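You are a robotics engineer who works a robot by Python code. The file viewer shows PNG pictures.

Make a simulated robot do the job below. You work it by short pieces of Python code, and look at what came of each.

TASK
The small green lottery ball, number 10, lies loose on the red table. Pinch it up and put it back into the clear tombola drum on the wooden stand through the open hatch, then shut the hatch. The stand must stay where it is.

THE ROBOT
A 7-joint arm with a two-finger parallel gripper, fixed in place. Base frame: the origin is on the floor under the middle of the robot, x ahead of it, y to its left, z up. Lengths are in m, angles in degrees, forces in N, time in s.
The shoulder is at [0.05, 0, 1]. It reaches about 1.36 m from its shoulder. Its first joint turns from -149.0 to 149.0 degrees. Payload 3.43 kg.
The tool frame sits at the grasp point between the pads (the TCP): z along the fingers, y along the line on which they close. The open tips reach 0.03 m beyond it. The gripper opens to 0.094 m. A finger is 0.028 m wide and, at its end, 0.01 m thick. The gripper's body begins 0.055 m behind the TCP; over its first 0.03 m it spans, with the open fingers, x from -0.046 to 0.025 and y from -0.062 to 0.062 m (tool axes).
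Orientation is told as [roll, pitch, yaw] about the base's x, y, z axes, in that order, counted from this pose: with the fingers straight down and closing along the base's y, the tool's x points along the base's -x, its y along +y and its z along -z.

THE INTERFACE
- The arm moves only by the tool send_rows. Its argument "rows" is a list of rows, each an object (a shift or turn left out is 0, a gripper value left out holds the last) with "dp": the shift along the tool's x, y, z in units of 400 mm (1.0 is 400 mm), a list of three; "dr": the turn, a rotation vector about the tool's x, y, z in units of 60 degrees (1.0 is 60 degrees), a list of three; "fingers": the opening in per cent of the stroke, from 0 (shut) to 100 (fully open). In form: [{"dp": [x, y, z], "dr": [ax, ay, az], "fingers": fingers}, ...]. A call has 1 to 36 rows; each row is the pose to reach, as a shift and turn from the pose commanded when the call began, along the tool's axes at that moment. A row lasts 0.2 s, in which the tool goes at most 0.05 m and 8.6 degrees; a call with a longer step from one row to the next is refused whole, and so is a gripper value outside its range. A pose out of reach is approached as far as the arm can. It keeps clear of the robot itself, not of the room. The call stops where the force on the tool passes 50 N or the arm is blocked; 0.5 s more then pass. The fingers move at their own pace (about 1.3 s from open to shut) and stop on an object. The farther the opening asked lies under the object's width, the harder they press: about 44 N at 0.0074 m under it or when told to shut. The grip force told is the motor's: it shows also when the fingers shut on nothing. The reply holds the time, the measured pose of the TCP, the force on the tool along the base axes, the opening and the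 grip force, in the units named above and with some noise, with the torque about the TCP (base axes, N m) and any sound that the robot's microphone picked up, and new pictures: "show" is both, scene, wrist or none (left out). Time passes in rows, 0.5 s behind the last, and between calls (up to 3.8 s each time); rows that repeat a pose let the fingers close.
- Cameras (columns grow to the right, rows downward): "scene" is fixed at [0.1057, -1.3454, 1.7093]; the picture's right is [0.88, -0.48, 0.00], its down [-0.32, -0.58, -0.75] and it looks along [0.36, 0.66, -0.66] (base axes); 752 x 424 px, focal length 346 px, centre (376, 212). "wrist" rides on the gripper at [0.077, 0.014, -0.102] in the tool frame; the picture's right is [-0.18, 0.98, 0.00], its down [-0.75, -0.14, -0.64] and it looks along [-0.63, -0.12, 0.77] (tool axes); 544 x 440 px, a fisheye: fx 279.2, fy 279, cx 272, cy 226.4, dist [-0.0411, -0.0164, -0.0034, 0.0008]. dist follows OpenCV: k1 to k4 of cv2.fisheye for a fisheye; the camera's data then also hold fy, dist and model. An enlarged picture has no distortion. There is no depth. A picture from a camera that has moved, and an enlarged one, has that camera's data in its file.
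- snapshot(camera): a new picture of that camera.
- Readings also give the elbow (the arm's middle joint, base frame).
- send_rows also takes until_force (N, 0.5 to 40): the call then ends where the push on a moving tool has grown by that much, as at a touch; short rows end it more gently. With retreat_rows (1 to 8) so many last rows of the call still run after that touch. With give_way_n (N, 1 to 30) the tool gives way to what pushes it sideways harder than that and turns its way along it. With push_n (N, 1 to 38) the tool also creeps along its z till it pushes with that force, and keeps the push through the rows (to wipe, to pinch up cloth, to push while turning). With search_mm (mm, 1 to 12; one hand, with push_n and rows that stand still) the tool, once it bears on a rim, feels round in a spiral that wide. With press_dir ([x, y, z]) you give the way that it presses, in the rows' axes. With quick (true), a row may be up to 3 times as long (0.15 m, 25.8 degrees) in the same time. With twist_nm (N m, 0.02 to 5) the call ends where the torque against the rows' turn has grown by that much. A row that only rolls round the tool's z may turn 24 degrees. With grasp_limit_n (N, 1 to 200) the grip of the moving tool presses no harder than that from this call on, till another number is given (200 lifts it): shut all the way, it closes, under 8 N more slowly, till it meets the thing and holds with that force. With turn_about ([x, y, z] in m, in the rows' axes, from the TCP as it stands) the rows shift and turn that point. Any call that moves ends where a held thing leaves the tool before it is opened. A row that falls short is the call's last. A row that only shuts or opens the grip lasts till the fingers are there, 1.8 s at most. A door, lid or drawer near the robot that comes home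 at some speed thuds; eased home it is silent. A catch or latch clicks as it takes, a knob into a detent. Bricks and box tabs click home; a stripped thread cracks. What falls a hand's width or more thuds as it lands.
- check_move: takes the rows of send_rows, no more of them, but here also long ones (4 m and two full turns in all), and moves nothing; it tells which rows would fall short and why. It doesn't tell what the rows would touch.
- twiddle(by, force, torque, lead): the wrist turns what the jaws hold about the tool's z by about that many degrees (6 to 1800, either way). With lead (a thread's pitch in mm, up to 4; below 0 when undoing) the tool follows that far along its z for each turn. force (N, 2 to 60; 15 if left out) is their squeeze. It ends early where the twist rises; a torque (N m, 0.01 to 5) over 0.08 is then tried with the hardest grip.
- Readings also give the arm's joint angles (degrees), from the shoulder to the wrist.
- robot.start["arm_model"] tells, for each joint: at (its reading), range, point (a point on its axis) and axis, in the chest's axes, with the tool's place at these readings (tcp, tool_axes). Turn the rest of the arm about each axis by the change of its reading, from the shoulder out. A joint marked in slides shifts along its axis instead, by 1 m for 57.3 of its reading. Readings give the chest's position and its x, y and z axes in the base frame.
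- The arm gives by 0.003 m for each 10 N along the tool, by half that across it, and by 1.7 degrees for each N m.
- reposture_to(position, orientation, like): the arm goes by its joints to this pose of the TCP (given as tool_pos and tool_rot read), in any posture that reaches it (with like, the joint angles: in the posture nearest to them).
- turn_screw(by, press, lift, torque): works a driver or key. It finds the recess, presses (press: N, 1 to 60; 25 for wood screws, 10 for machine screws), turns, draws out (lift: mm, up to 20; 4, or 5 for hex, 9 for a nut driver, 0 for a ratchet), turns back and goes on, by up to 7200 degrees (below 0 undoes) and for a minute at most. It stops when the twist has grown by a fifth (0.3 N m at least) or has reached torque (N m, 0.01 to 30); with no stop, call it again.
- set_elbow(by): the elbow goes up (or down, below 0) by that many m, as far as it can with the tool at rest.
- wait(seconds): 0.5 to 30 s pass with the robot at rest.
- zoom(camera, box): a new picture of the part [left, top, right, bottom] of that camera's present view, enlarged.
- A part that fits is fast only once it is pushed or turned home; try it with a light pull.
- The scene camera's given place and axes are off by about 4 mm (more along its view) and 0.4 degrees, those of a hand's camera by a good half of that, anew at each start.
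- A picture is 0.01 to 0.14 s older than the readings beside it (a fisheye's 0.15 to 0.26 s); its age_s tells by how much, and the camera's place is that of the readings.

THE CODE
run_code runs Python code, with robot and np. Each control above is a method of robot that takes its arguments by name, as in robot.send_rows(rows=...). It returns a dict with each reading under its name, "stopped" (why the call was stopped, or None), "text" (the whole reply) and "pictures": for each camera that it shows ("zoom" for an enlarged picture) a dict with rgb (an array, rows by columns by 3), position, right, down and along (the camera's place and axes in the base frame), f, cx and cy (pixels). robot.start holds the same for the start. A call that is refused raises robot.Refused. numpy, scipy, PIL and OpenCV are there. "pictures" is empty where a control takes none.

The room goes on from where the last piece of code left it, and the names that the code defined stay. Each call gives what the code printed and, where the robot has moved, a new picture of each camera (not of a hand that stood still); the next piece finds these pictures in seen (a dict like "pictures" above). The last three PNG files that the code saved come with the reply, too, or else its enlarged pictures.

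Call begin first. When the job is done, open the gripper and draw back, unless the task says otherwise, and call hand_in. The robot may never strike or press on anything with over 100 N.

Request:
begin()

```text
The code runs in /workdir/runs/start0.
time: 0.0
tool_pos: [0.9808, 0.06, 1.1366]
tool_rot: [0.0, 0.0, 0.0]
wrist_force: [0.5, -0.1, 0.5]
torque: [-0.02, 0.03, 0.01]
opening: 0.0939
grasp_force: 0.0
joint angles: [-3.7, 109.9, 14.9, 13.3, 0.0, -109.9, 3.7]
elbow: [0.8845, 0.0523, 1.304]
chest position: [0.0001, 0.0004, 0.9999]
chest axes: [[1.0, 0.0, 0.0], [0.0, 1.0, 0.0], [0.0, 0.0, 1.0]]
at 0 s; pictures: scene, wrist
```

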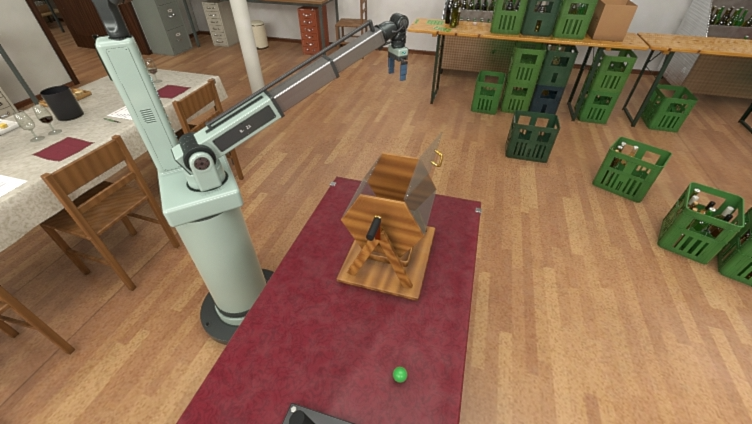

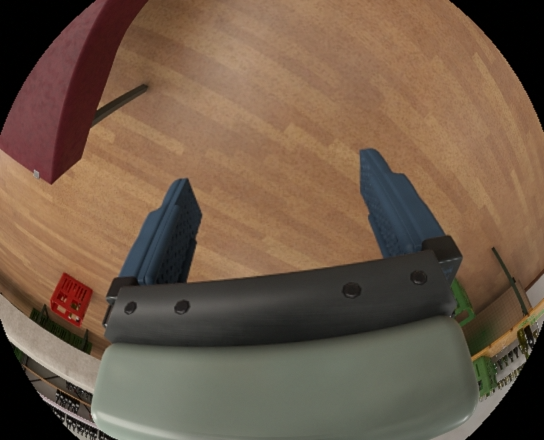

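```python
import json
from PIL import Image
print({k:(v if k not in('pictures',) else None) for k,v in robot.start.items()})
for k,p in robot.start['pictures'].items():
    print(k,{a:b for a,b in p.items() if a!='rgb'})
z=robot.zoom(camera='scene',box=[310,120,480,310])
print(z['text'])
Image.fromarray(z['pictures']['zoom']['rgb']).save('z1.png')
print({a:b for a,b in z['pictures']['zoom'].items() if a!='rgb'}, z['pictures']['zoom']['rgb'].shape)
z2=robot.zoom(camera='scene',box=[270,320,470,424])
Image.fromarray(z2['pictures']['zoom']['rgb']).save('z2.png')
```

```text
{'stopped': None, 'text': 'time: 0.0\ntool_pos: [0.9808, 0.06, 1.1366]\ntool_rot: [0.0, 0.0, 0.0]\nwrist_force: [0.5, -0.1, 0.5]\ntorque: [-0.02, 0.03, 0.01]\nopening: 0.0939\ngrasp_force: 0.0\njoint angles: [-3.7, 109.9, 14.9, 13.3, 0.0, -109.9, 3.7]\nelbow: [0.8845, 0.0523, 1.304]\nchest position: [0.0001, 0.0004, 0.9999]\nchest axes: [[1.0, 0.0, 0.0], [0.0, 1.0, 0.0], [0.0, 0.0, 1.0]]', 'time': 0.0, 'tool_pos': [0.9808, 0.06, 1.1366], 'tool_rot': [0.0, 0.0, 0.0], 'wrist_force': [0.5, -0.1, 0.5], 'torque': [-0.02, 0.03, 0.01], 'opening': 0.0939, 'grasp_force': 0.0, 'joint angles': [-3.7, 109.9, 14.9, 13.3, 0.0, -109.9, 3.7], 'elbow': [0.8845, 0.0523, 1.304], 'chest position': [0.0001, 0.0004, 0.9999], 'chest axes': [[1.0, 0.0, 0.0], [0.0, 1.0, 0.0], [0.0, 0.0, 1.0]], 'pictures': None, 'arm_model': {'at': [-3.69, 109.86, 14.93, 13.26, 0.0, -109.85, 3.69], 'range': [[-147.0, 147.0], [38.0, 138.0], [0.0, 19.0], [0.0, 19.0], [-164.0, 164.0], [-115.0, 115.0], [-172.0, 172.0]], 'point': [[0.05, 0.0, -0.13], [0.05, 0.0, 0.0], [0.6512, 0.0388, 0.2176], [0.8872, 0.054, 0.303], [0.8872, 0.054, 0.303], [0.9811, 0.06, 0.3369], [0.9811, 0.06, 0.2719]], 'axis': [[0.0, 0.0, -1.0], [0.0643, -0.9979, 0.0], [0.9386, 0.0605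, 0.3396], [0.9386, 0.0605, 0.3396], [0.9386, 0.0605, 0.3396], [0.0643, -0.9979, 0.0], [0.0, 0.0, -1.0]], 'slides': [False, False, True, True, False, False, False], 'tcp': [0.9811, 0.06, 0.1369], 'tool_axes': [[-1.0, 0.0, 0.0], [0.0, 1.0, 0.0], [0.0, 0.0, -1.0]]}}
scene {'position': array([ 0.1057, -1.3454,  1.7093]), 'right': array([ 0.8773, -0.4799,  0.    ]), 'down': array([-0.3171, -0.5798, -0.7505]), 'along': array([ 0.3602,  0.6585, -0.6608]), 'f': 346.1, 'cx': 376.0, 'cy': 212.0, 'age_s': 0.096}
wrist {'position': array([0.9049, 0.0743, 1.2381]), 'right': array([ 1.840e-01,  9.829e-01, -8.000e-04]), 'down': array([ 0.7544, -0.1406,  0.6412]), 'along': array([ 0.6301, -0.1186, -0.7674]), 'f': 279.2, 'cx': 272.0, 'cy': 226.4, 'fy': 279.0, 'dist': array([-0.0411, -0.0164, -0.0034,  0.0008]), 'model': 'fisheye', 'age_s': 0.203}
2.23 times; it has an f, cx and cy of its own
{'position': array([ 0.1057, -1.3454,  1.7093]), 'right': array([ 0.8773, -0.4799,  0.    ]), 'down': array([-0.3171, -0.5798, -0.7505]), 'along': array([ 0.3602,  0.6585, -0.6608]), 'f': 772.4, 'cx': 333.6, 'cy': 205.3, 'age_s': 0.096} (424, 752, 3)
at 0 s; pictures: z1.png, z2.png
```

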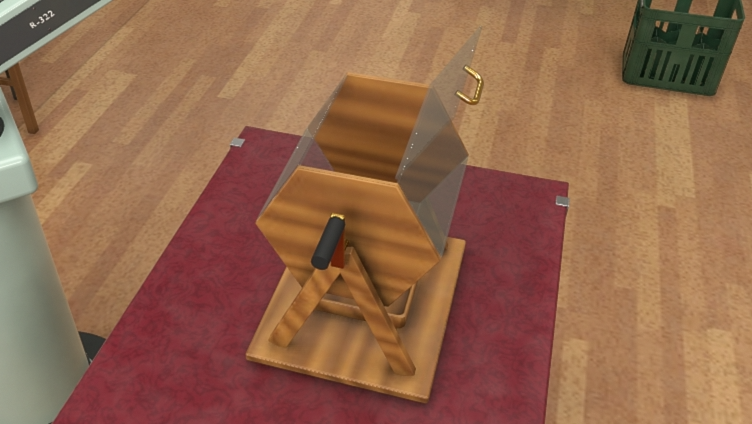

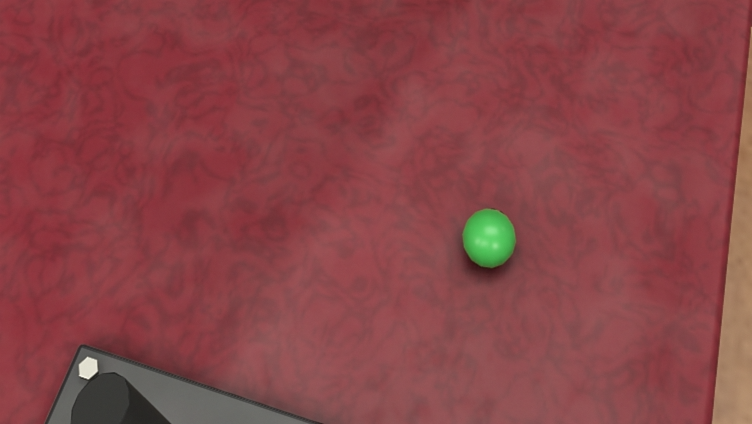

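```python
import cv2
from scipy.spatial.transform import Rotation as Rot, Slerp
R0=np.diag([-1.,1,-1])
def Rof(rpy): return Rot.from_euler('xyz',rpy,degrees=True).as_matrix()@R0
def rpyof(R): return Rot.from_matrix(R@R0.T).as_euler('xyz',degrees=True)
def ray(p,u,v):
    if p.get('model')=='fisheye':
        K=np.array([[p['f'],0,p['cx']],[0,p['fy'],p['cy']],[0,0,1]])
        x,y=cv2.fisheye.undistortPoints(np.array([[[u,v]]],float),K,np.array(p['dist'],float))[0,0]
    else:
        x=(u-p['cx'])/p['f'];y=(v-p['cy'])/p['f']
    d=np.array(p['along'])+x*np.array(p['right'])+y*np.array(p['down'])
    return np.array(p['position'],float),d/np.linalg.norm(d)
def proj(p,X):
    d=np.array(X,float)-p['position'];c=np.array([d@p['right'],d@p['down'],d@p['along']])
    if p.get('model')=='fisheye':
        r=np.hypot(c[0],c[1]);th=np.arctan2(r,c[2]);k=p['dist']
        td=th*(1+k[0]*th**2+k[1]*th**4+k[2]*th**6+k[3]*th**8)
        return np.array([p['cx']+p['f']*td*c[0]/r,p['cy']+p['fy']*td*c[1]/r])
    return np.array([p['cx']+p['f']*c[0]/c[2],p['cy']+p['f']*c[1]/c[2]])
def onz(p,u,v,z):
    o,d=ray(p,u,v);return o+d*(z-o[2])/d[2]
def tri(obs):
    A=np.zeros((3,3));b=np.zeros(3)
    rs=[ray(*o) for o in obs]
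    for o,d in rs:
        M=np.eye(3)-np.outer(d,d);A+=M;b+=M@o
    X=np.linalg.solve(A,b)
    return X,[round(float(np.linalg.norm(np.cross(X-o,d))),4) for o,d in rs]
P={}
def zm(cam,box,name):
    z=robot.zoom(camera=cam,box=box)['pictures']['zoom'];P[name]=z
    Image.fromarray(z['rgb']).save(name+'.png');return z
np.set_printoptions(precision=4,suppress=True)
zm('scene',[345,125,465,200],'s_top')
zm('scene',[330,180,460,255],'s_mid')
zm('scene',[325,228,455,303],'s_bot')
S=robot.start['pictures']['scene']
for z in (0.7,0.75,0.8):
    print(z,[onz(S,*uv,z) for uv in [(400,375),(336,177),(481,203),(338,279),(418,299),(435,228)]])
```

```text
0.7 [array([ 0.3761, -0.995 ,  0.7   ]), array([ 0.6076, -0.0122,  0.7   ]), array([ 1.1045, -0.5144,  0.7   ]), array([ 0.3592, -0.5955,  0.7   ]), array([ 0.5655, -0.8054,  0.7   ]), array([ 0.8242, -0.5474,  0.7   ])]
0.75 [array([ 0.3627, -1.0123,  0.75  ]), array([ 0.5828, -0.0783,  0.75  ]), array([ 1.055 , -0.5556,  0.75  ]), array([ 0.3467, -0.6326,  0.75  ]), array([ 0.5427, -0.8321,  0.75  ]), array([ 0.7886, -0.5869,  0.75  ])]
0.8 [array([ 0.3493, -1.0297,  0.8   ]), array([ 0.5579, -0.1443,  0.8   ]), array([ 1.0055, -0.5968,  0.8   ]), array([ 0.3341, -0.6698,  0.8   ]), array([ 0.5199, -0.8589,  0.8   ]), array([ 0.753 , -0.6265,  0.8   ])]
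at 0 s; pictures: s_top.png, s_mid.png, s_bot.png
```

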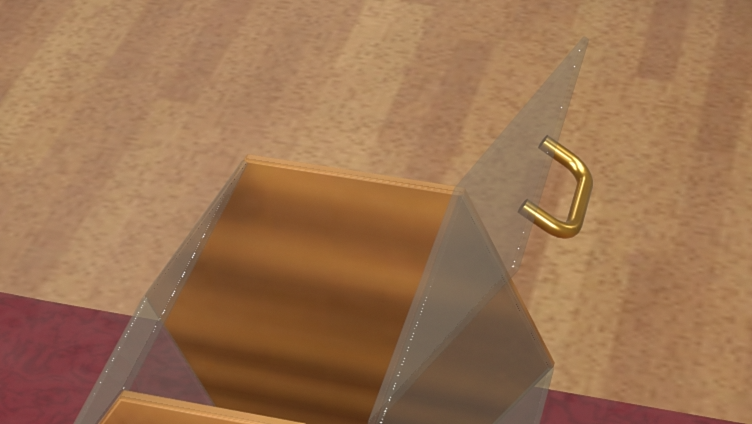

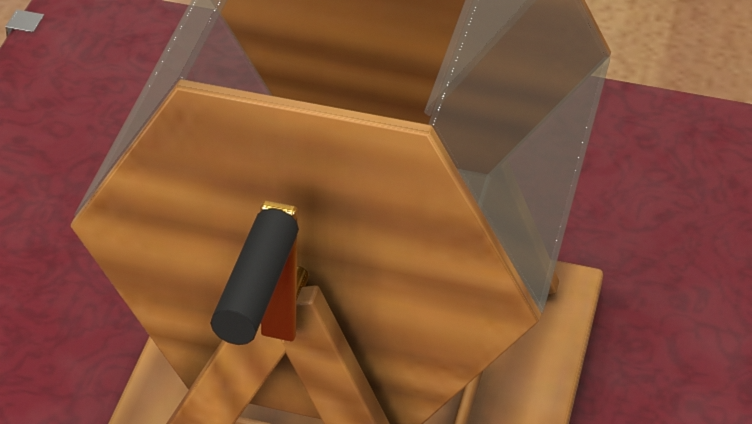

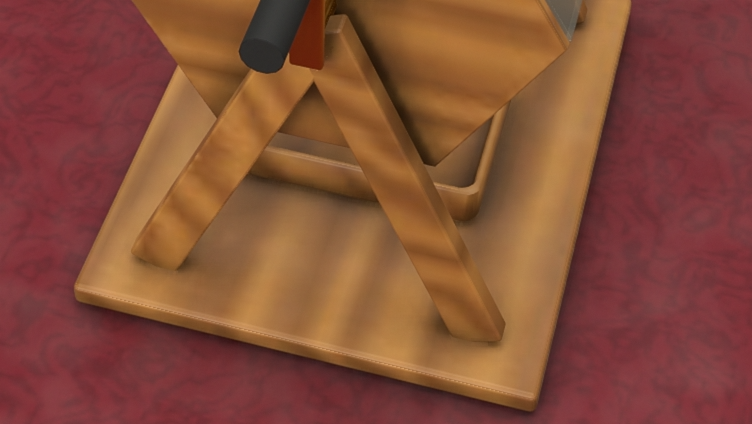

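```python
cmd={'p':np.array(robot.start['tool_pos']),'R':Rof(robot.start['tool_rot'])}
last={}
def row_to(p,R,f=None,base=None):
    b=base or cmd
    r={'dp':(b['R'].T@(np.array(p)-b['p'])/0.4).tolist(),'dr':(Rot.from_matrix(b['R'].T@R).as_rotvec(degrees=True)/60).tolist()}
    if f is not None:r['fingers']=float(f)
    return r
def brief(r):
    print('t',r['time'],'pos',r['tool_pos'],'rot',r['tool_rot'],'F',r['wrist_force'],'T',r['torque'],'open',r['opening'],'gf',r['grasp_force'],'J',r['joint angles'],'stopped',r['stopped'])
    extra=[l for l in r['text'].split('\n') if not l.startswith(('time','tool_','wrist_force','torque','opening','grasp_force','joint','elbow','chest'))]
    if extra: print('   ',extra)
def path(poses,f=None,hold=0,**kw):
    rows=[row_to(p,R,f) for p,R in poses]
    rows+= [rows[-1]]*hold
    r=robot.send_rows(rows=rows,**kw)
    last['r']=r
    if r['stopped'] is None:
        cmd['p']=np.array(poses[-1][0],float);cmd['R']=poses[-1][1]
    else:
        cmd['p']=np.array(r['tool_pos']);cmd['R']=Rof(r['tool_rot'])
    brief(r);return r
def goto(p,rpy=None,f=None,step=0.035,astep=6,hold=0,R=None,**kw):
    p=np.array(p,float)
    if R is None: R=cmd['R'] if rpy is None else Rof(rpy)
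    p0=cmd['p'].copy();Ra=cmd['R'].copy()
    rv=Rot.from_matrix(Ra.T@R).as_rotvec()
    n=int(max(1,np.ceil(np.linalg.norm(p-p0)/step),np.ceil(np.degrees(np.linalg.norm(rv))/astep)))
    poses=[(p0+(p-p0)*i/n,Ra@Rot.from_rotvec(rv*i/n).as_matrix()) for i in range(1,n+1)]
    while poses:
        ch=poses[:32];poses=poses[32:]
        r=path(ch,f,hold if not poses else 0,**kw)
        if r['stopped']:break
    return r
def snap(cam,name):
    z=robot.snapshot(camera=cam)['pictures'][cam];P[name]=z
    Image.fromarray(z['rgb']).save(name+'.png');return z
def chk(p,rpy=None,R=None):
    if R is None:R=Rof(rpy)
    print(robot.check_move(rows=[row_to(p,R)])['text'])
goto([0.9,0.0,1.4],[0,0,0])
chk([0.55,-0.42,1.4],[0,0,-45])
goto([0.55,-0.42,1.4],[0,0,-45],hold=2)
```

```text
t 0.7 pos [0.9691, 0.0529, 1.1731] rot [0.0, 0.0, 0.0] F [0.1, -0.3, -0.5] T [0.01, 0.0, -0.02] open 0.0939 gf 0.1 J [-3.3, 112.1, 15.0, 13.3, 0.0, -112.1, 3.3] stopped None
    ["out of reach, approached as far as the arm can: row 2 (row 2: the arm would meet the robot's body; short by 0.024 m and 0.0 degrees)"]
would fall short: row 1 (row 1: the arm would meet the robot's body; short by 0.544 m and 45.0 degrees; no clear posture reaches the last pose from here; it does with the tool turned by [0.0, -15.0, 0.0] degrees about the base axes)
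t 1.2 pos [0.9683, 0.0481, 1.1729] rot [-0.1, 0.1, -0.5] F [0.1, 0.9, 0.0] T [-0.02, 0.0, 0.0] open 0.0939 gf 0.0 J [-3.0, 112.1, 14.9, 13.2, 0.0, -112.1, 3.5] stopped None
    ["out of reach, approached as far as the arm can: row 1 (row 1: the arm would meet the robot's body; short by 0.03 m and 2.0 degrees)"]
at 1 s; pictures: scene, wrist
```

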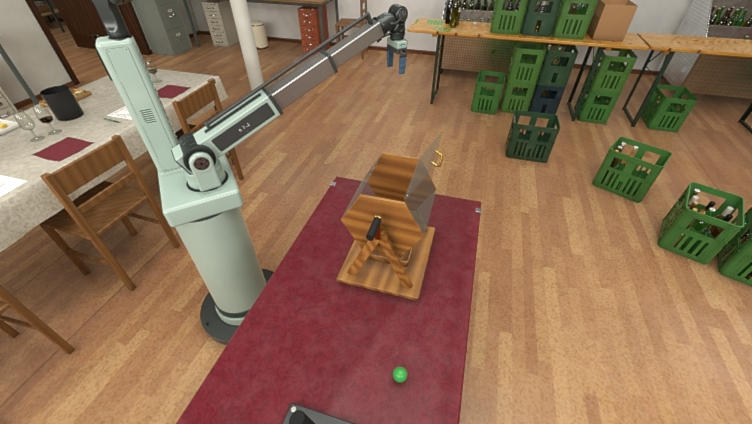

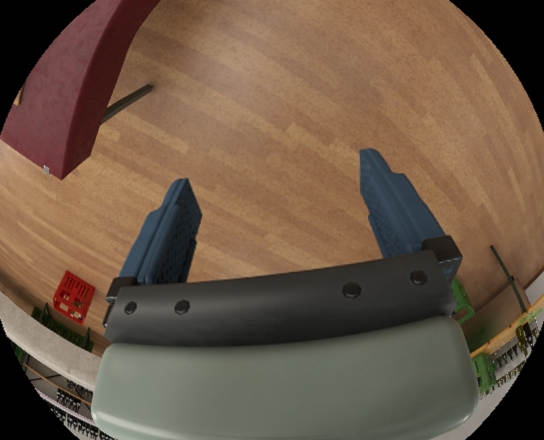

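```python
def ori(az,lean,spin):
    return (Rot.from_euler('z',az,degrees=True)*Rot.from_euler('y',-lean,degrees=True)*Rot.from_euler('z',spin,degrees=True)).as_matrix()@R0
def pol(az,r,z): return np.array([0.05+r*np.cos(np.radians(az)),r*np.sin(np.radians(az)),z])
def sync():
    r=last['r'];cmd['p']=np.array(r['tool_pos']);cmd['R']=Rof(r['tool_rot'])
print(cmd)
sync()
chk(pol(0,0.95,1.3),R=ori(0,20,0))
goto(pol(0,0.95,1.2),R=ori(0,20,0))
chk(pol(-25,0.88,1.3),R=ori(-25,20,-90))
goto(pol(-25,0.88,1.3),R=ori(-25,20,-90),hold=2)
```

```text
{'p': array([ 0.55, -0.42,  1.4 ]), 'R': array([[-0.7071,  0.7071,  0.    ],
       [ 0.7071,  0.7071,  0.    ],
       [ 0.    ,  0.    , -1.    ]])}
every row is in reach
t 2.4 pos [0.9996, -0.0022, 1.2001] rot [0.1, -20.0, -0.1] F [-1.0, 0.8, 0.0] T [-0.01, -0.05, 0.01] open 0.0939 gf 0.0 J [0.1, 113.8, 14.0, 12.4, 0.0, -93.8, 0.0] stopped None
every row is in reach
t 6.7 pos [0.8481, -0.3719, 1.3007] rot [20.0, 0.0, -114.9] F [-0.6, 0.4, 0.1] T [-0.04, -0.01, 0.02] open 0.0939 gf 0.0 J [25.0, 121.0, 13.6, 12.1, 0.0, -101.1, 89.9] stopped None
    ['mean force: [-0.32, -0.46, -0.07]']
at 7 s; pictures: scene, wrist
```

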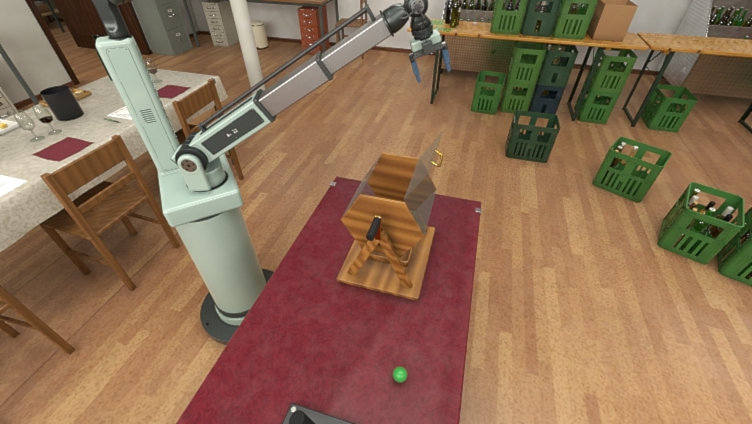

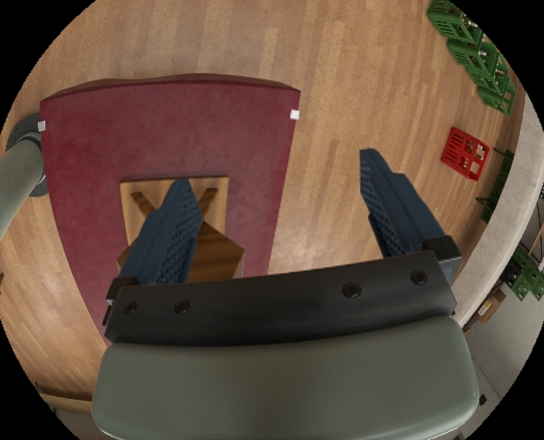

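```python
W1=seen['wrist'];P['w1']=W1
print({a:b for a,b in W1.items() if a!='rgb'})
print(tri([(W1,295,115),(S,478,210.5)]))
print(tri([(W1,41.5,126),(S,332.3,184)]))
print(tri([(W1,228,177.5),(S,435,228)]))
zm('wrist',[90,140,290,300],'w1z')
```

```text
{'position': array([ 0.861 , -0.294 ,  1.4013]), 'right': array([ 0.7597, -0.5563,  0.3365]), 'down': array([-0.6375, -0.5354,  0.554 ]), 'along': array([-0.128 , -0.6355, -0.7614]), 'f': 279.2, 'cx': 272.0, 'cy': 226.4, 'fy': 279.0, 'dist': array([-0.0411, -0.0164, -0.0034,  0.0008]), 'model': 'fisheye', 'age_s': 0.208}
(array([ 1.0004, -0.5958,  0.7606]), [0.0001, 0.0001])
(array([ 0.5416, -0.1322,  0.7586]), [0.0003, 0.0003])
(array([ 0.7695, -0.6045,  0.7735]), [0.0025, 0.0025])
at 7 s; pictures: w1z.png
```

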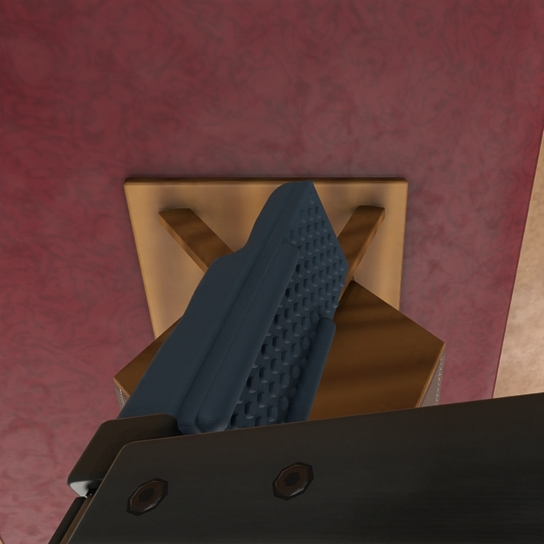

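```python
chk(pol(-40,0.8,1.36),R=ori(-40,27,-160))
goto(pol(-30,0.85,1.36),R=ori(-30,27,-160))
goto(pol(-47,0.8,1.36),R=ori(-47,27,-160),hold=2)
snap('wrist','w2')
zm('wrist',[150,20,390,220],'w2z')
```

```text
every row is in reach
t 9.8 pos [0.7854, -0.426, 1.3603] rot [9.6, 25.3, 172.2] F [0.0, 0.3, 0.0] T [0.0, 0.0, -0.02] open 0.0939 gf 0.1 J [30.2, 125.4, 13.0, 11.7, 0.3, -98.4, 160.0] stopped None
t 11.8 pos [0.5959, -0.5873, 1.3582] rot [9.5, 25.5, 155.3] F [0.1, 0.3, -0.2] T [0.03, 0.02, 0.03] open 0.0939 gf 0.0 J [47.2, 127.0, 11.8, 10.5, 0.6, -99.9, 159.9] stopped None
    ['mean force: [0.02, -0.25, 0.05]']
at 12 s; pictures: scene, wrist, w2.png, w2z.png
```

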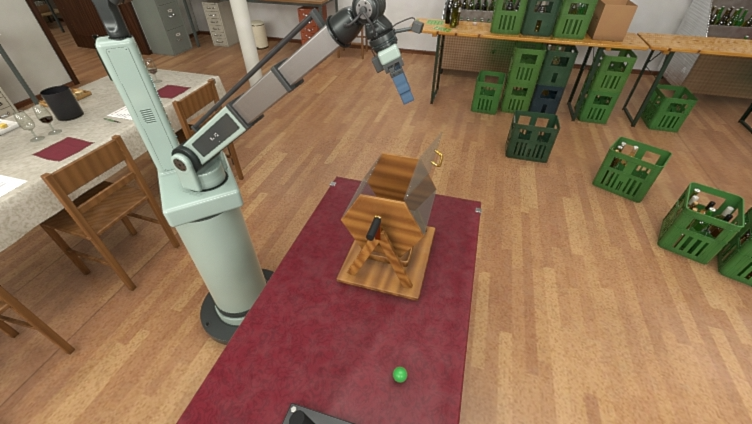

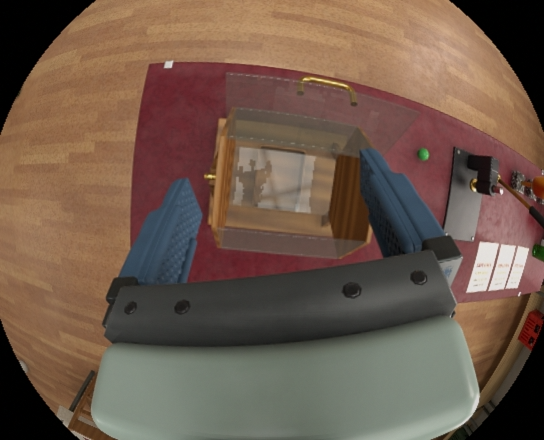

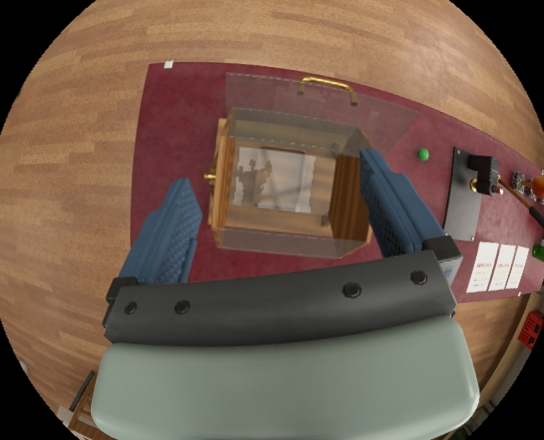

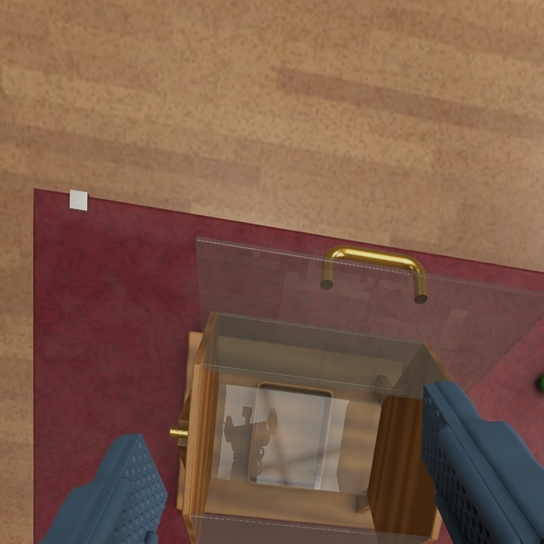

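```python
zm('wrist',[195,55,425,275],'w2a')
zm('wrist',[390,110,540,300],'w2b')
zm('wrist',[280,60,380,130],'w2c')
print(tri([(P['w2'],423,154.5),(S,400,375)]))
```

```text
(array([ 0.352 , -1.0175,  0.7734]), [0.0053, 0.0053])
at 12 s; pictures: w2a.png, w2b.png, w2c.png
```

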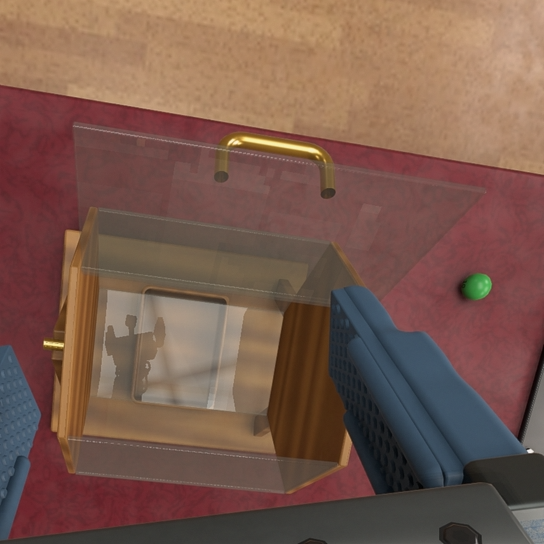

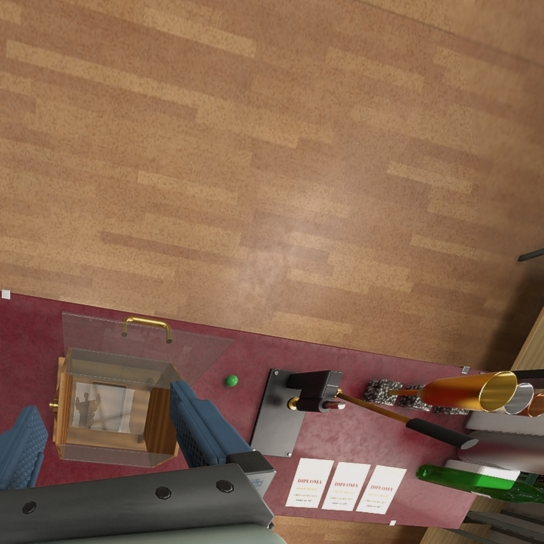

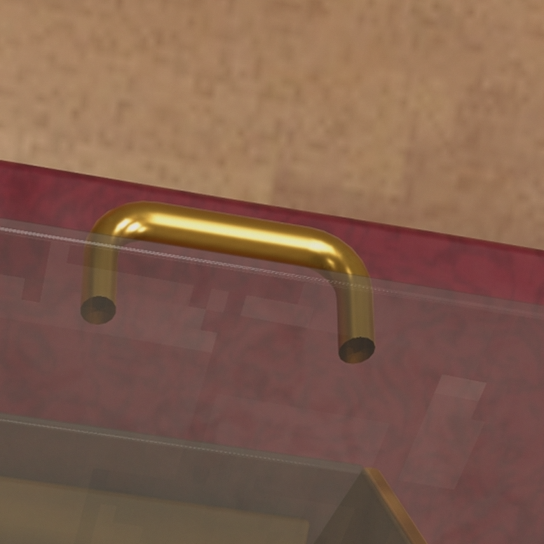

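```python
A=P['w2a'];C=P['w2c'];T=P['s_top'];M=P['s_mid'];B=P['s_bot']
pts={}
for n,o in dict(
 hatch_far=[(A,75,124),(T,586,38)],hatch_near=[(A,487,189),(T,514,268)],
 foot_far=[(C,98,310),(T,545,143)],foot_near=[(C,356,349),(T,525,207)],
 hinge_far=[(A,80,267),(T,458,189)],edge_far=[(A,68,437),(T,247,158)],edge_near=[(A,347,463),(M,180,82)],
 out_far=[(A,93,208),(T,553,364)],out_near=[(A,333,243),(M,541,318)],in_near=[(A,288,492),(M,73,226)],
 ).items():
    X,e=tri(o);pts[n]=X;print(n,X,e)
Z=P['w2b']
print('press corners',[onz(Z,*uv,0.77) for uv in [(272,368),(250,452),(290,457)]])
print('ball',onz(Z,231,381,0.777),onz(S,400,375,0.777),onz(A,477,287,0.777))
print('press corner scene',onz(S,292,405,0.77))
```

```text
hatch_far [ 0.7116 -0.6341  1.2156] [0.0033, 0.0033]
hatch_near [ 0.5589 -0.7856  1.2157] [0.0035, 0.0035]
foot_far [ 0.6517 -0.6831  1.1968] [0.004, 0.004]
foot_near [ 0.6092 -0.7254  1.197 ] [0.0042, 0.0042]
hinge_far [ 0.6731 -0.5908  1.1125] [0.0021, 0.0021]
edge_far [ 0.5852 -0.5036  1.1127] [0.0034, 0.0034]
edge_near [ 0.4269 -0.6618  1.1116] [0.0029, 0.0029]
out_far [ 0.722  -0.6324  0.9986] [0.0037, 0.0037]
out_near [ 0.5604 -0.7935  0.9977] [0.0048, 0.0048]
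in_near [ 0.3819 -0.6144  0.9975] [0.0037, 0.0037]
press corners [array([ 0.2921, -1.1542,  0.77  ]), array([ 0.0738, -0.945 ,  0.77  ]), array([-0.0475, -1.0609,  0.77  ])]
ball [ 0.3485 -1.0118  0.777 ] [ 0.3554 -1.0217  0.777 ] [ 0.3476 -1.0136  0.777 ]
press corner scene [ 0.08   -0.9523  0.77  ]
at 12 s; pictures: none, as the robot has not moved
```

```python
zm('scene',[330,0,450,110],'hand1')
goto(pol(-62,0.92,1.36),R=ori(-62,22,-80))
goto(pol(-72,1.0,1.25),R=ori(-72,10,0),hold=2)
snap('wrist','w3')
```

```text
t 14.6 pos [0.484, -0.8134, 1.3581] rot [21.8, -3.4, -142.4] F [-0.4, 0.7, -0.3] T [-0.03, -0.04, 0.0] open 0.0939 gf 0.0 J [62.0, 122.7, 15.1, 13.9, 0.4, -100.6, 79.9] stopped None
t 17.5 pos [0.3597, -0.9526, 1.2459] rot [0.2, -9.8, -71.5] F [0.7, -0.2, -0.3] T [0.0, -0.03, 0.02] open 0.0939 gf 0.1 J [72.0, 114.6, 16.8, 15.6, 0.3, -104.8, -0.3] stopped None
    ['mean force: [-0.32, 0.08, -0.55]']
at 18 s; pictures: scene, wrist, hand1.png, w3.png
```

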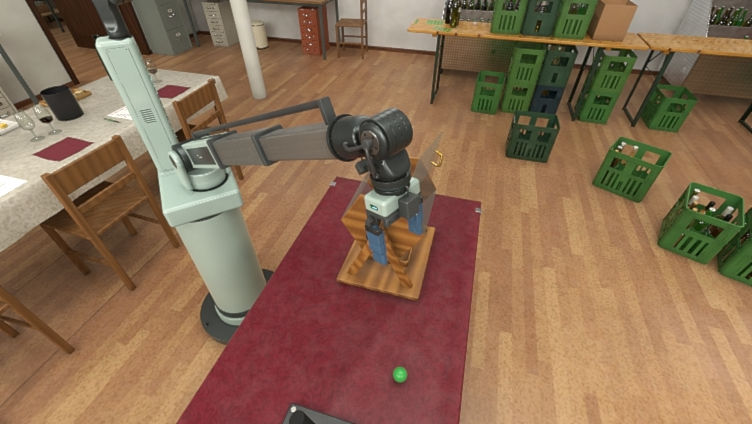

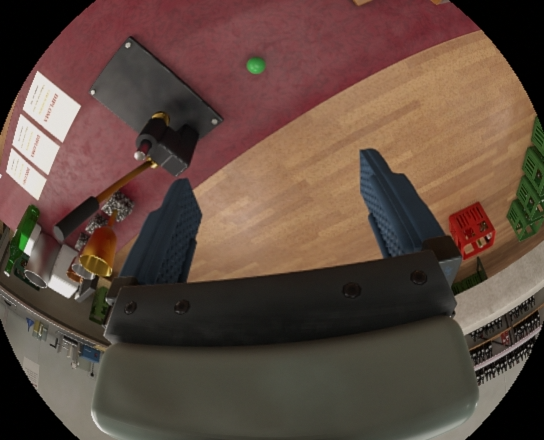

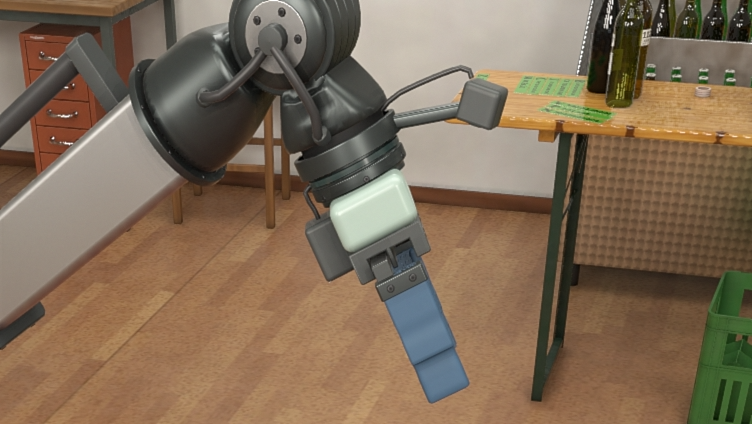

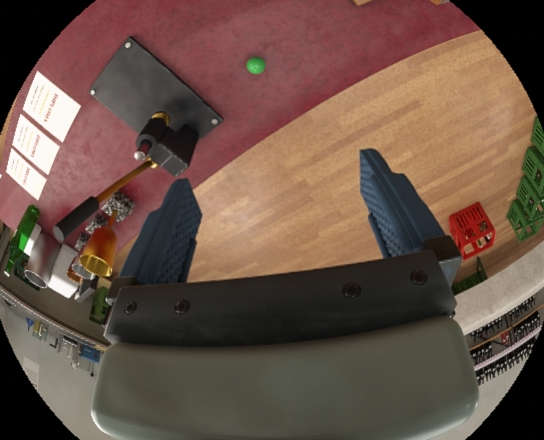

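```python
sync()
goto(pol(-72,0.95,1.25),R=ori(-72,10,130),hold=2);sync()
w=snap('wrist','w4')
print(proj(w,[0.38,-0.8,1.05]))
u,v=proj(w,[0.42,-0.76,1.05])
zm('wrist',[u-80,v-80,u+80,v+80],'w4z')
zm('scene',[120,60,440,240],'boom')
```

```text
t 22.5 pos [0.3447, -0.9032, 1.2515] rot [-7.7, 6.5, 57.0] F [0.3, -0.1, 0.4] T [-0.03, 0.04, -0.01] open 0.0939 gf 0.1 J [71.9, 116.1, 15.4, 14.4, -0.1, -106.1, -129.4] stopped None
    ['mean force: [0.33, 0.0, -0.19]']
[331.1072 198.8317]
at 23 s; pictures: scene, wrist, w4.png, w4z.png, boom.png
```

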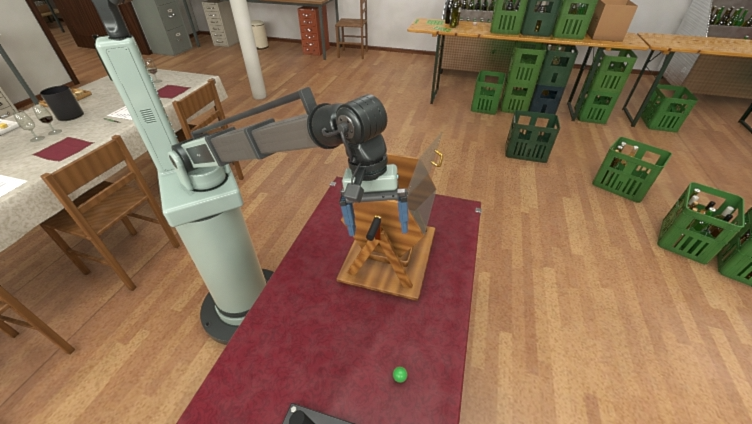

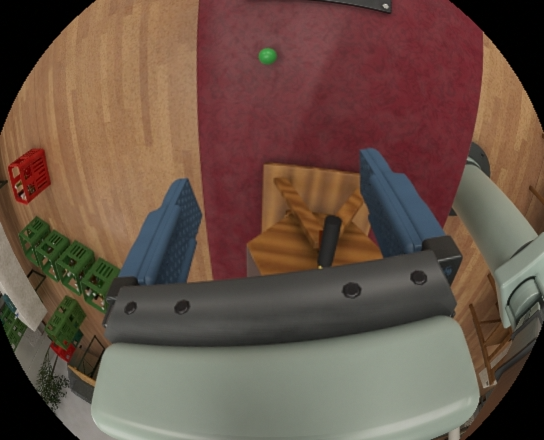

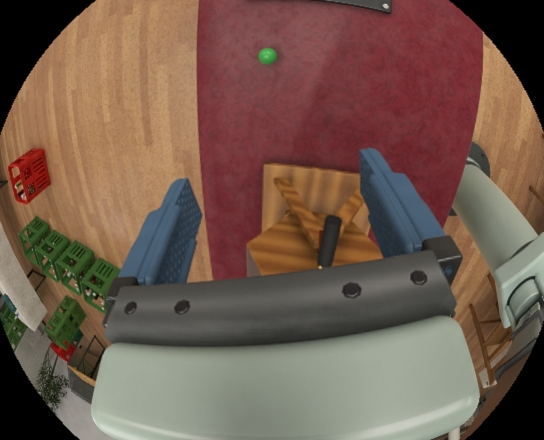

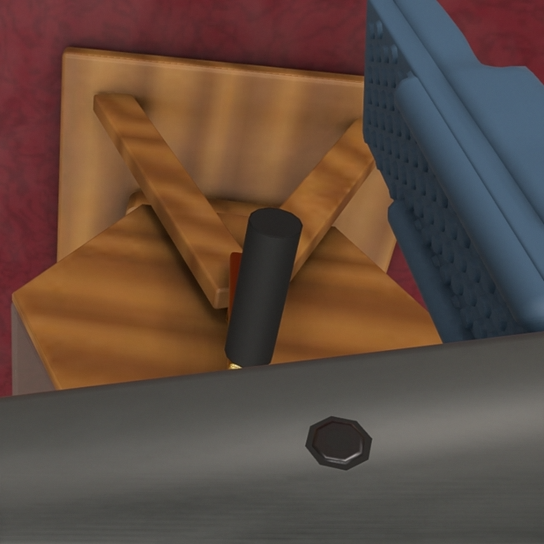

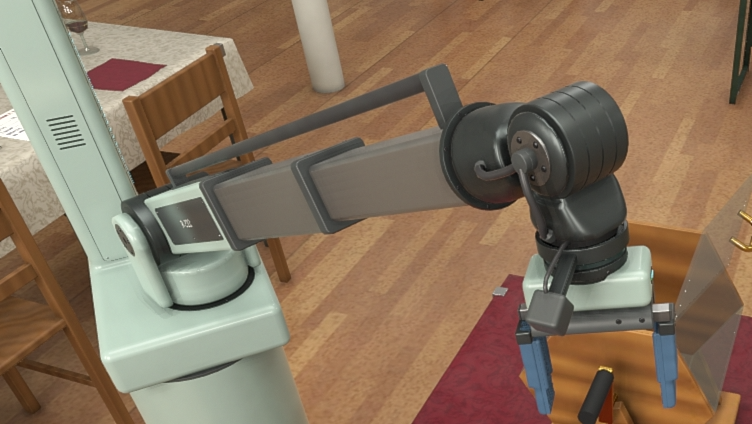

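```python
X,e=tri([(P['w4z'],274,223),(M,233,327)]);print('crank tip',X,e)
ball,e=tri([(P['w4'],267.5,56.5),(P['w3'],255.7,65.5),(P['w2'],423,154.5),(S,400,375)]);print(ball,e)
print([onz(*o,0.777) for o in [(P['w4'],267.5,56.5),(P['w3'],255.7,65.5),(P['w2'],423,154.5),(S,400,375)]])
d=np.array([ball[0]-0.05,ball[1]]);d/=np.linalg.norm(d)
print('lateral',np.cross(d,X[:2]-[0.05,0]),'along',d@(X[:2]-[0.05,0]))
print('press body top',tri([(P['w3'],141,155),(P['w2b'],341,406)]))
print([onz(P['w3'],*uv,0.77) for uv in [(130,37),(224,120),(89,93)]])
```

```text
crank tip [ 0.3975 -0.7737  1.0527] [0.0018, 0.0018]
[ 0.3534 -1.0172  0.7752] [0.0037, 0.0038, 0.0064, 0.0046]
[array([ 0.3547, -1.0136,  0.777 ]), array([ 0.3544, -1.0205,  0.777 ]), array([ 0.349 , -1.0122,  0.777 ]), array([ 0.3554, -1.0217,  0.777 ])]
lateral 0.11179677221592182 along 0.8407661449012269
press body top (array([ 0.1653, -1.1293,  0.9535]), [0.0062, 0.0062])
[array([ 0.0821, -0.948 ,  0.77  ]), array([ 0.2983, -1.1605,  0.77  ]), array([-0.0423, -1.0752,  0.77  ])]
at 23 s; pictures: none, as the robot has not moved
```

```python
az=np.degrees(np.arctan2(ball[1],ball[0]-0.05));print(az)
goto(pol(az,1.03,1.2),R=ori(az,5,0),hold=1);sync()
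goto([ball[0],ball[1],1.0],R=ori(az,0,0),hold=1);sync()
goto([ball[0],ball[1],0.9],R=ori(az,0,0),step=0.02,hold=2);sync()
w=snap('wrist','w5')
u,v=proj(w,ball);print(u,v)
zm('wrist',[u-45,v-45,u+45,v+45],'w5z')
```

```text
-73.39069449478374
t 27.5 pos [0.3461, -0.9879, 1.2009] rot [0.0, -5.1, -73.1] F [0.2, 0.4, 0.2] T [0.0, -0.01, -0.02] open 0.0939 gf 0.0 J [73.3, 111.5, 17.4, 16.4, 0.0, -106.5, -0.2] stopped None
t 29.2 pos [0.3533, -1.0179, 0.9997] rot [0.0, 0.0, -73.6] F [0.0, 0.8, -1.4] T [0.03, 0.0, 0.03] open 0.0939 gf 0.1 J [73.4, 100.6, 17.1, 16.2, 0.0, -100.7, 0.3] stopped None
t 30.7 pos [0.3526, -1.0158, 0.8992] rot [0.0, 0.0, -73.1] F [-0.1, 0.6, -0.2] T [-0.01, 0.02, 0.0] open 0.0939 gf 0.0 J [73.4, 95.4, 16.6, 15.8, 0.0, -95.5, -0.2] stopped None
    ['mean force: [0.23, -0.14, -0.31]']
271.617733791904 127.30465924718833
at 31 s; pictures: scene, wrist, w5.png, w5z.png
```

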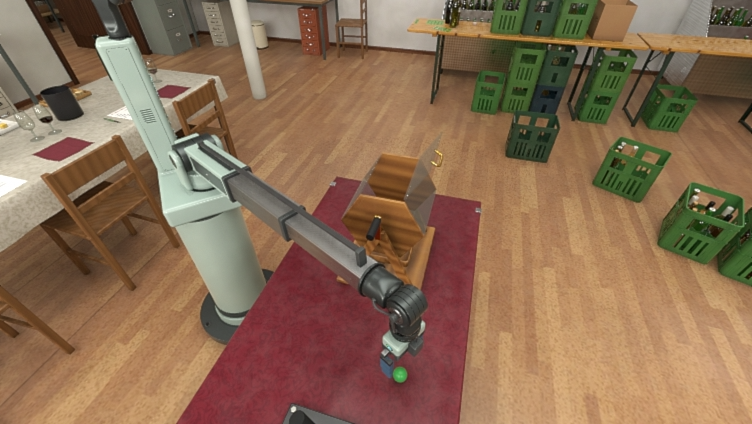

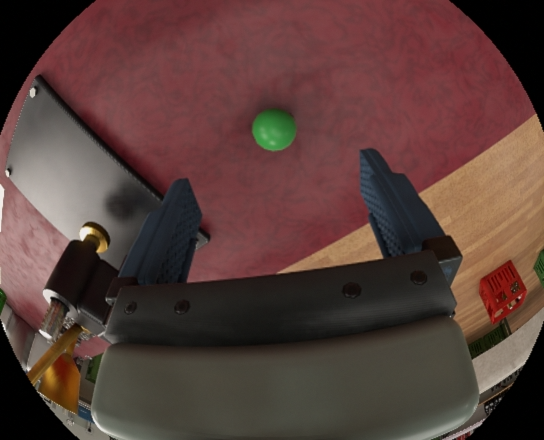

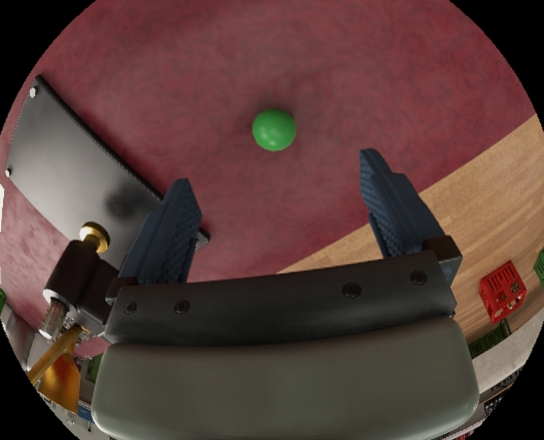

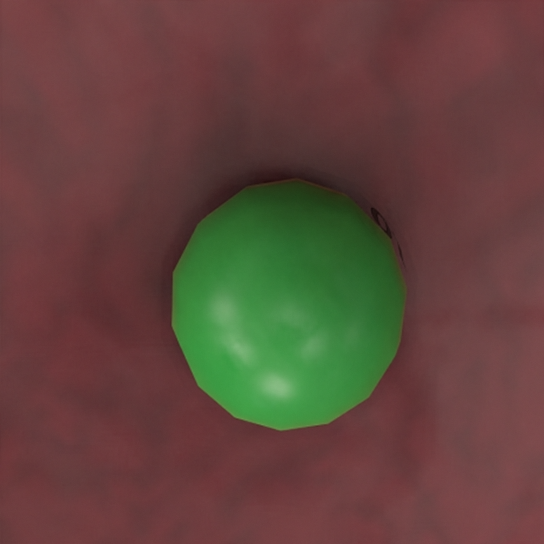

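```python
def fitball(p):
    im=p['rgb'].astype(int)
    m=((im[...,1]>im[...,0]+12)&(im[...,1]>im[...,2]+12)).astype(np.uint8)
    m=cv2.morphologyEx(m,cv2.MORPH_CLOSE,np.ones((5,5)))
    cs,_=cv2.findContours(m,cv2.RETR_EXTERNAL,cv2.CHAIN_APPROX_NONE)
    c=max(cs,key=cv2.contourArea)[:,0,:]
    D=np.array([ray(p,u,v)[1] for u,v in c[::3]])
    n=np.linalg.lstsq(D,np.ones(len(D)),rcond=None)[0]
    ca=1/np.linalg.norm(n);return np.array(p['position']),n*ca,np.arccos(ca)
o,d,a=fitball(P['w5z'])
for z in (0.772,0.777,0.782):
    t=(z-o[2])/d[2];print(o+d*t,2*t*np.sin(a))
b1=(o,d,a)
goto([0.3548,-1.0185,0.83],R=ori(az,0,0),step=0.015,hold=2);sync()
w=snap('wrist','w6')
u,v=proj(w,ball);print(u,v)
z=zm('wrist',[u-55,v-55,u+55,v+55],'w6z')
o,d,a=fitball(z)
for zz in (0.772,0.777,0.782):
    t=(zz-o[2])/d[2];print(o+d*t,2*t*np.sin(a))
```

```text
[ 0.3562 -1.0202  0.772 ] 0.03733644777044073
[ 0.3559 -1.0185  0.777 ] 0.03652337181725169
[ 0.3557 -1.0167  0.782 ] 0.035710295864062644
t 32.2 pos [0.3548, -1.0184, 0.8308] rot [0.1, 0.1, -73.7] F [1.3, 0.5, -0.1] T [0.02, 0.01, 0.01] open 0.0939 gf 0.1 J [73.3, 91.6, 16.6, 15.7, 0.0, -91.7, 0.4] stopped None
    ['mean force: [0.25, 0.13, 0.04]']
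268.8514383404822 158.77006701687657
[ 0.3564 -1.0219  0.772 ] 0.037694670112922546
[ 0.3562 -1.0194  0.777 ] 0.03652475483939919
[ 0.3559 -1.0169  0.782 ] 0.03535483956587584
at 32 s; pictures: scene, wrist, w6.png, w6z.png
```

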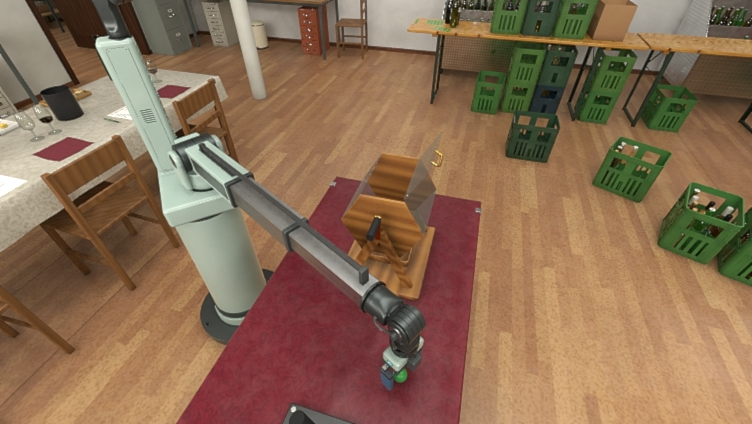

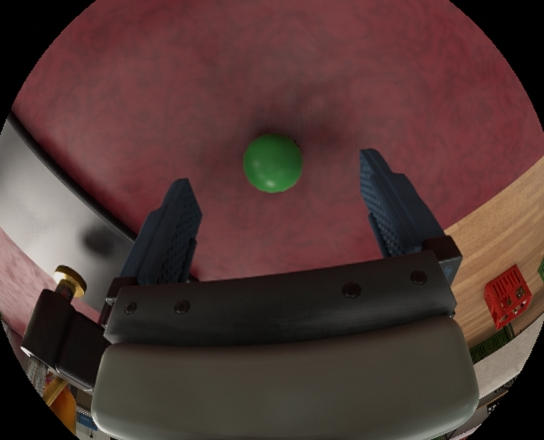

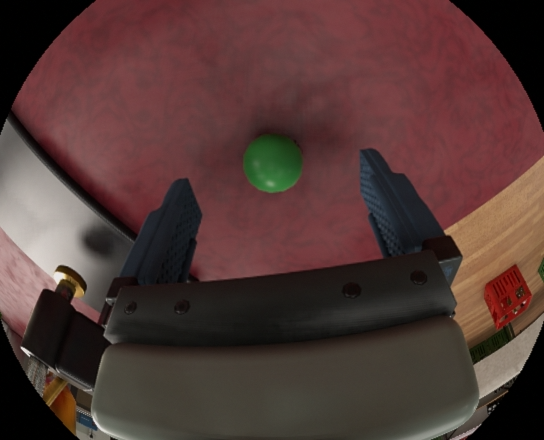

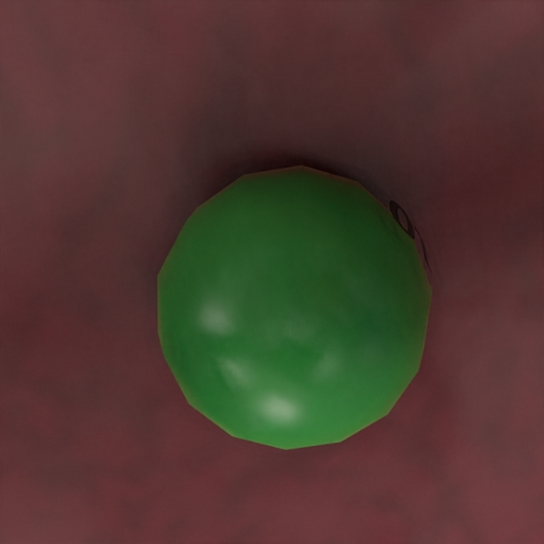

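```python
goto([0.356,-1.019,0.794],R=ori(az,0,0),f=70,step=0.005,hold=1,until_force=4);sync()
snap('wrist','w7')
r=path([(cmd['p'],cmd['R'])],f=0,hold=5,grasp_limit_n=12);sync()
```

```text
t 34.2 pos [0.3556, -1.0202, 0.7933] rot [0.0, 0.1, -73.1] F [0.4, -0.1, 0.5] T [0.01, 0.0, 0.0] open 0.0661 gf 0.1 J [73.3, 89.6, 16.6, 15.8, 0.0, -89.8, -0.1] stopped None
t 38.2 pos [0.3556, -1.0202, 0.7933] rot [0.0, 0.1, -73.1] F [0.0, 0.8, 0.0] T [0.01, 0.01, -0.01] open 0.034 gf 11.5 J [73.3, 89.6, 16.6, 15.8, 0.0, -89.7, -0.1] stopped None
    ['mean force: [-0.14, -0.15, -0.05]']
at 38 s; pictures: scene, wrist, w7.png
```

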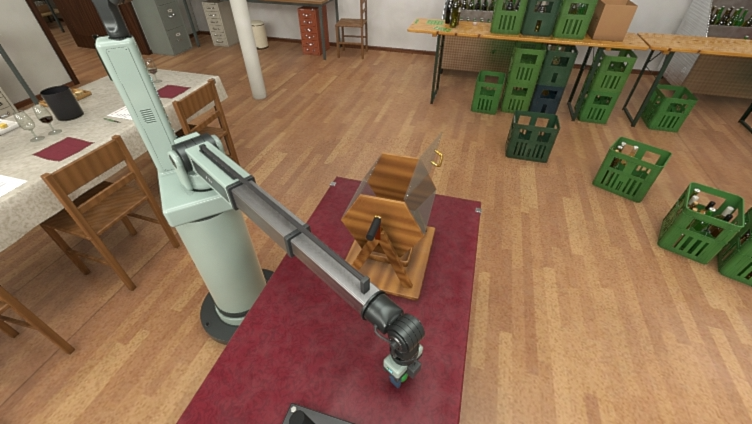

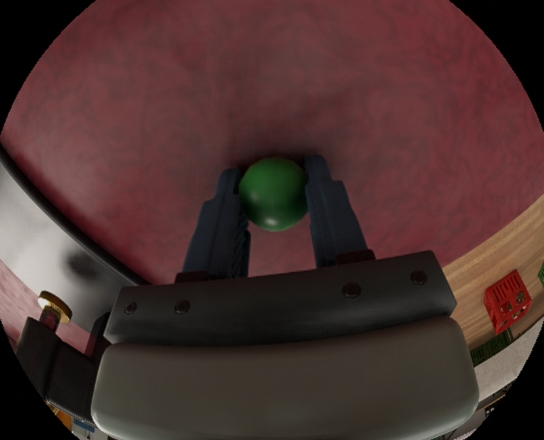

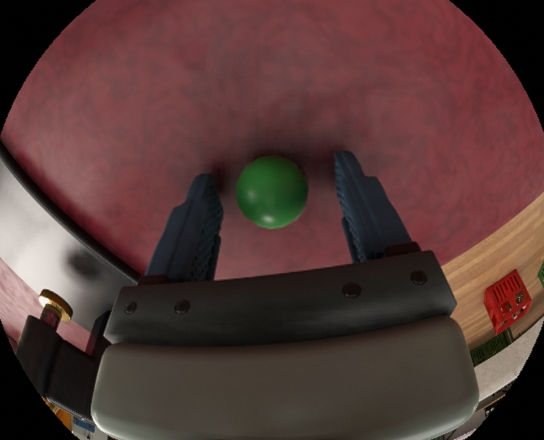

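```python
goto(cmd['p']+[0,0,0.05],step=0.008,hold=2);sync()
zm('wrist',[210,130,340,260],'w8z')
zm('scene',[360,320,440,400],'s8z')
```

```text
t 40.1 pos [0.3553, -1.0183, 0.843] rot [0.0, 0.1, -73.1] F [0.3, 0.1, 0.3] T [0.01, -0.01, -0.03] open 0.034 gf 11.7 J [73.3, 92.3, 16.6, 15.8, 0.0, -92.5, -0.1] stopped None
    ['mean force: [-0.2, 0.16, 0.0]']
at 40 s; pictures: scene, wrist, w8z.png, s8z.png
```

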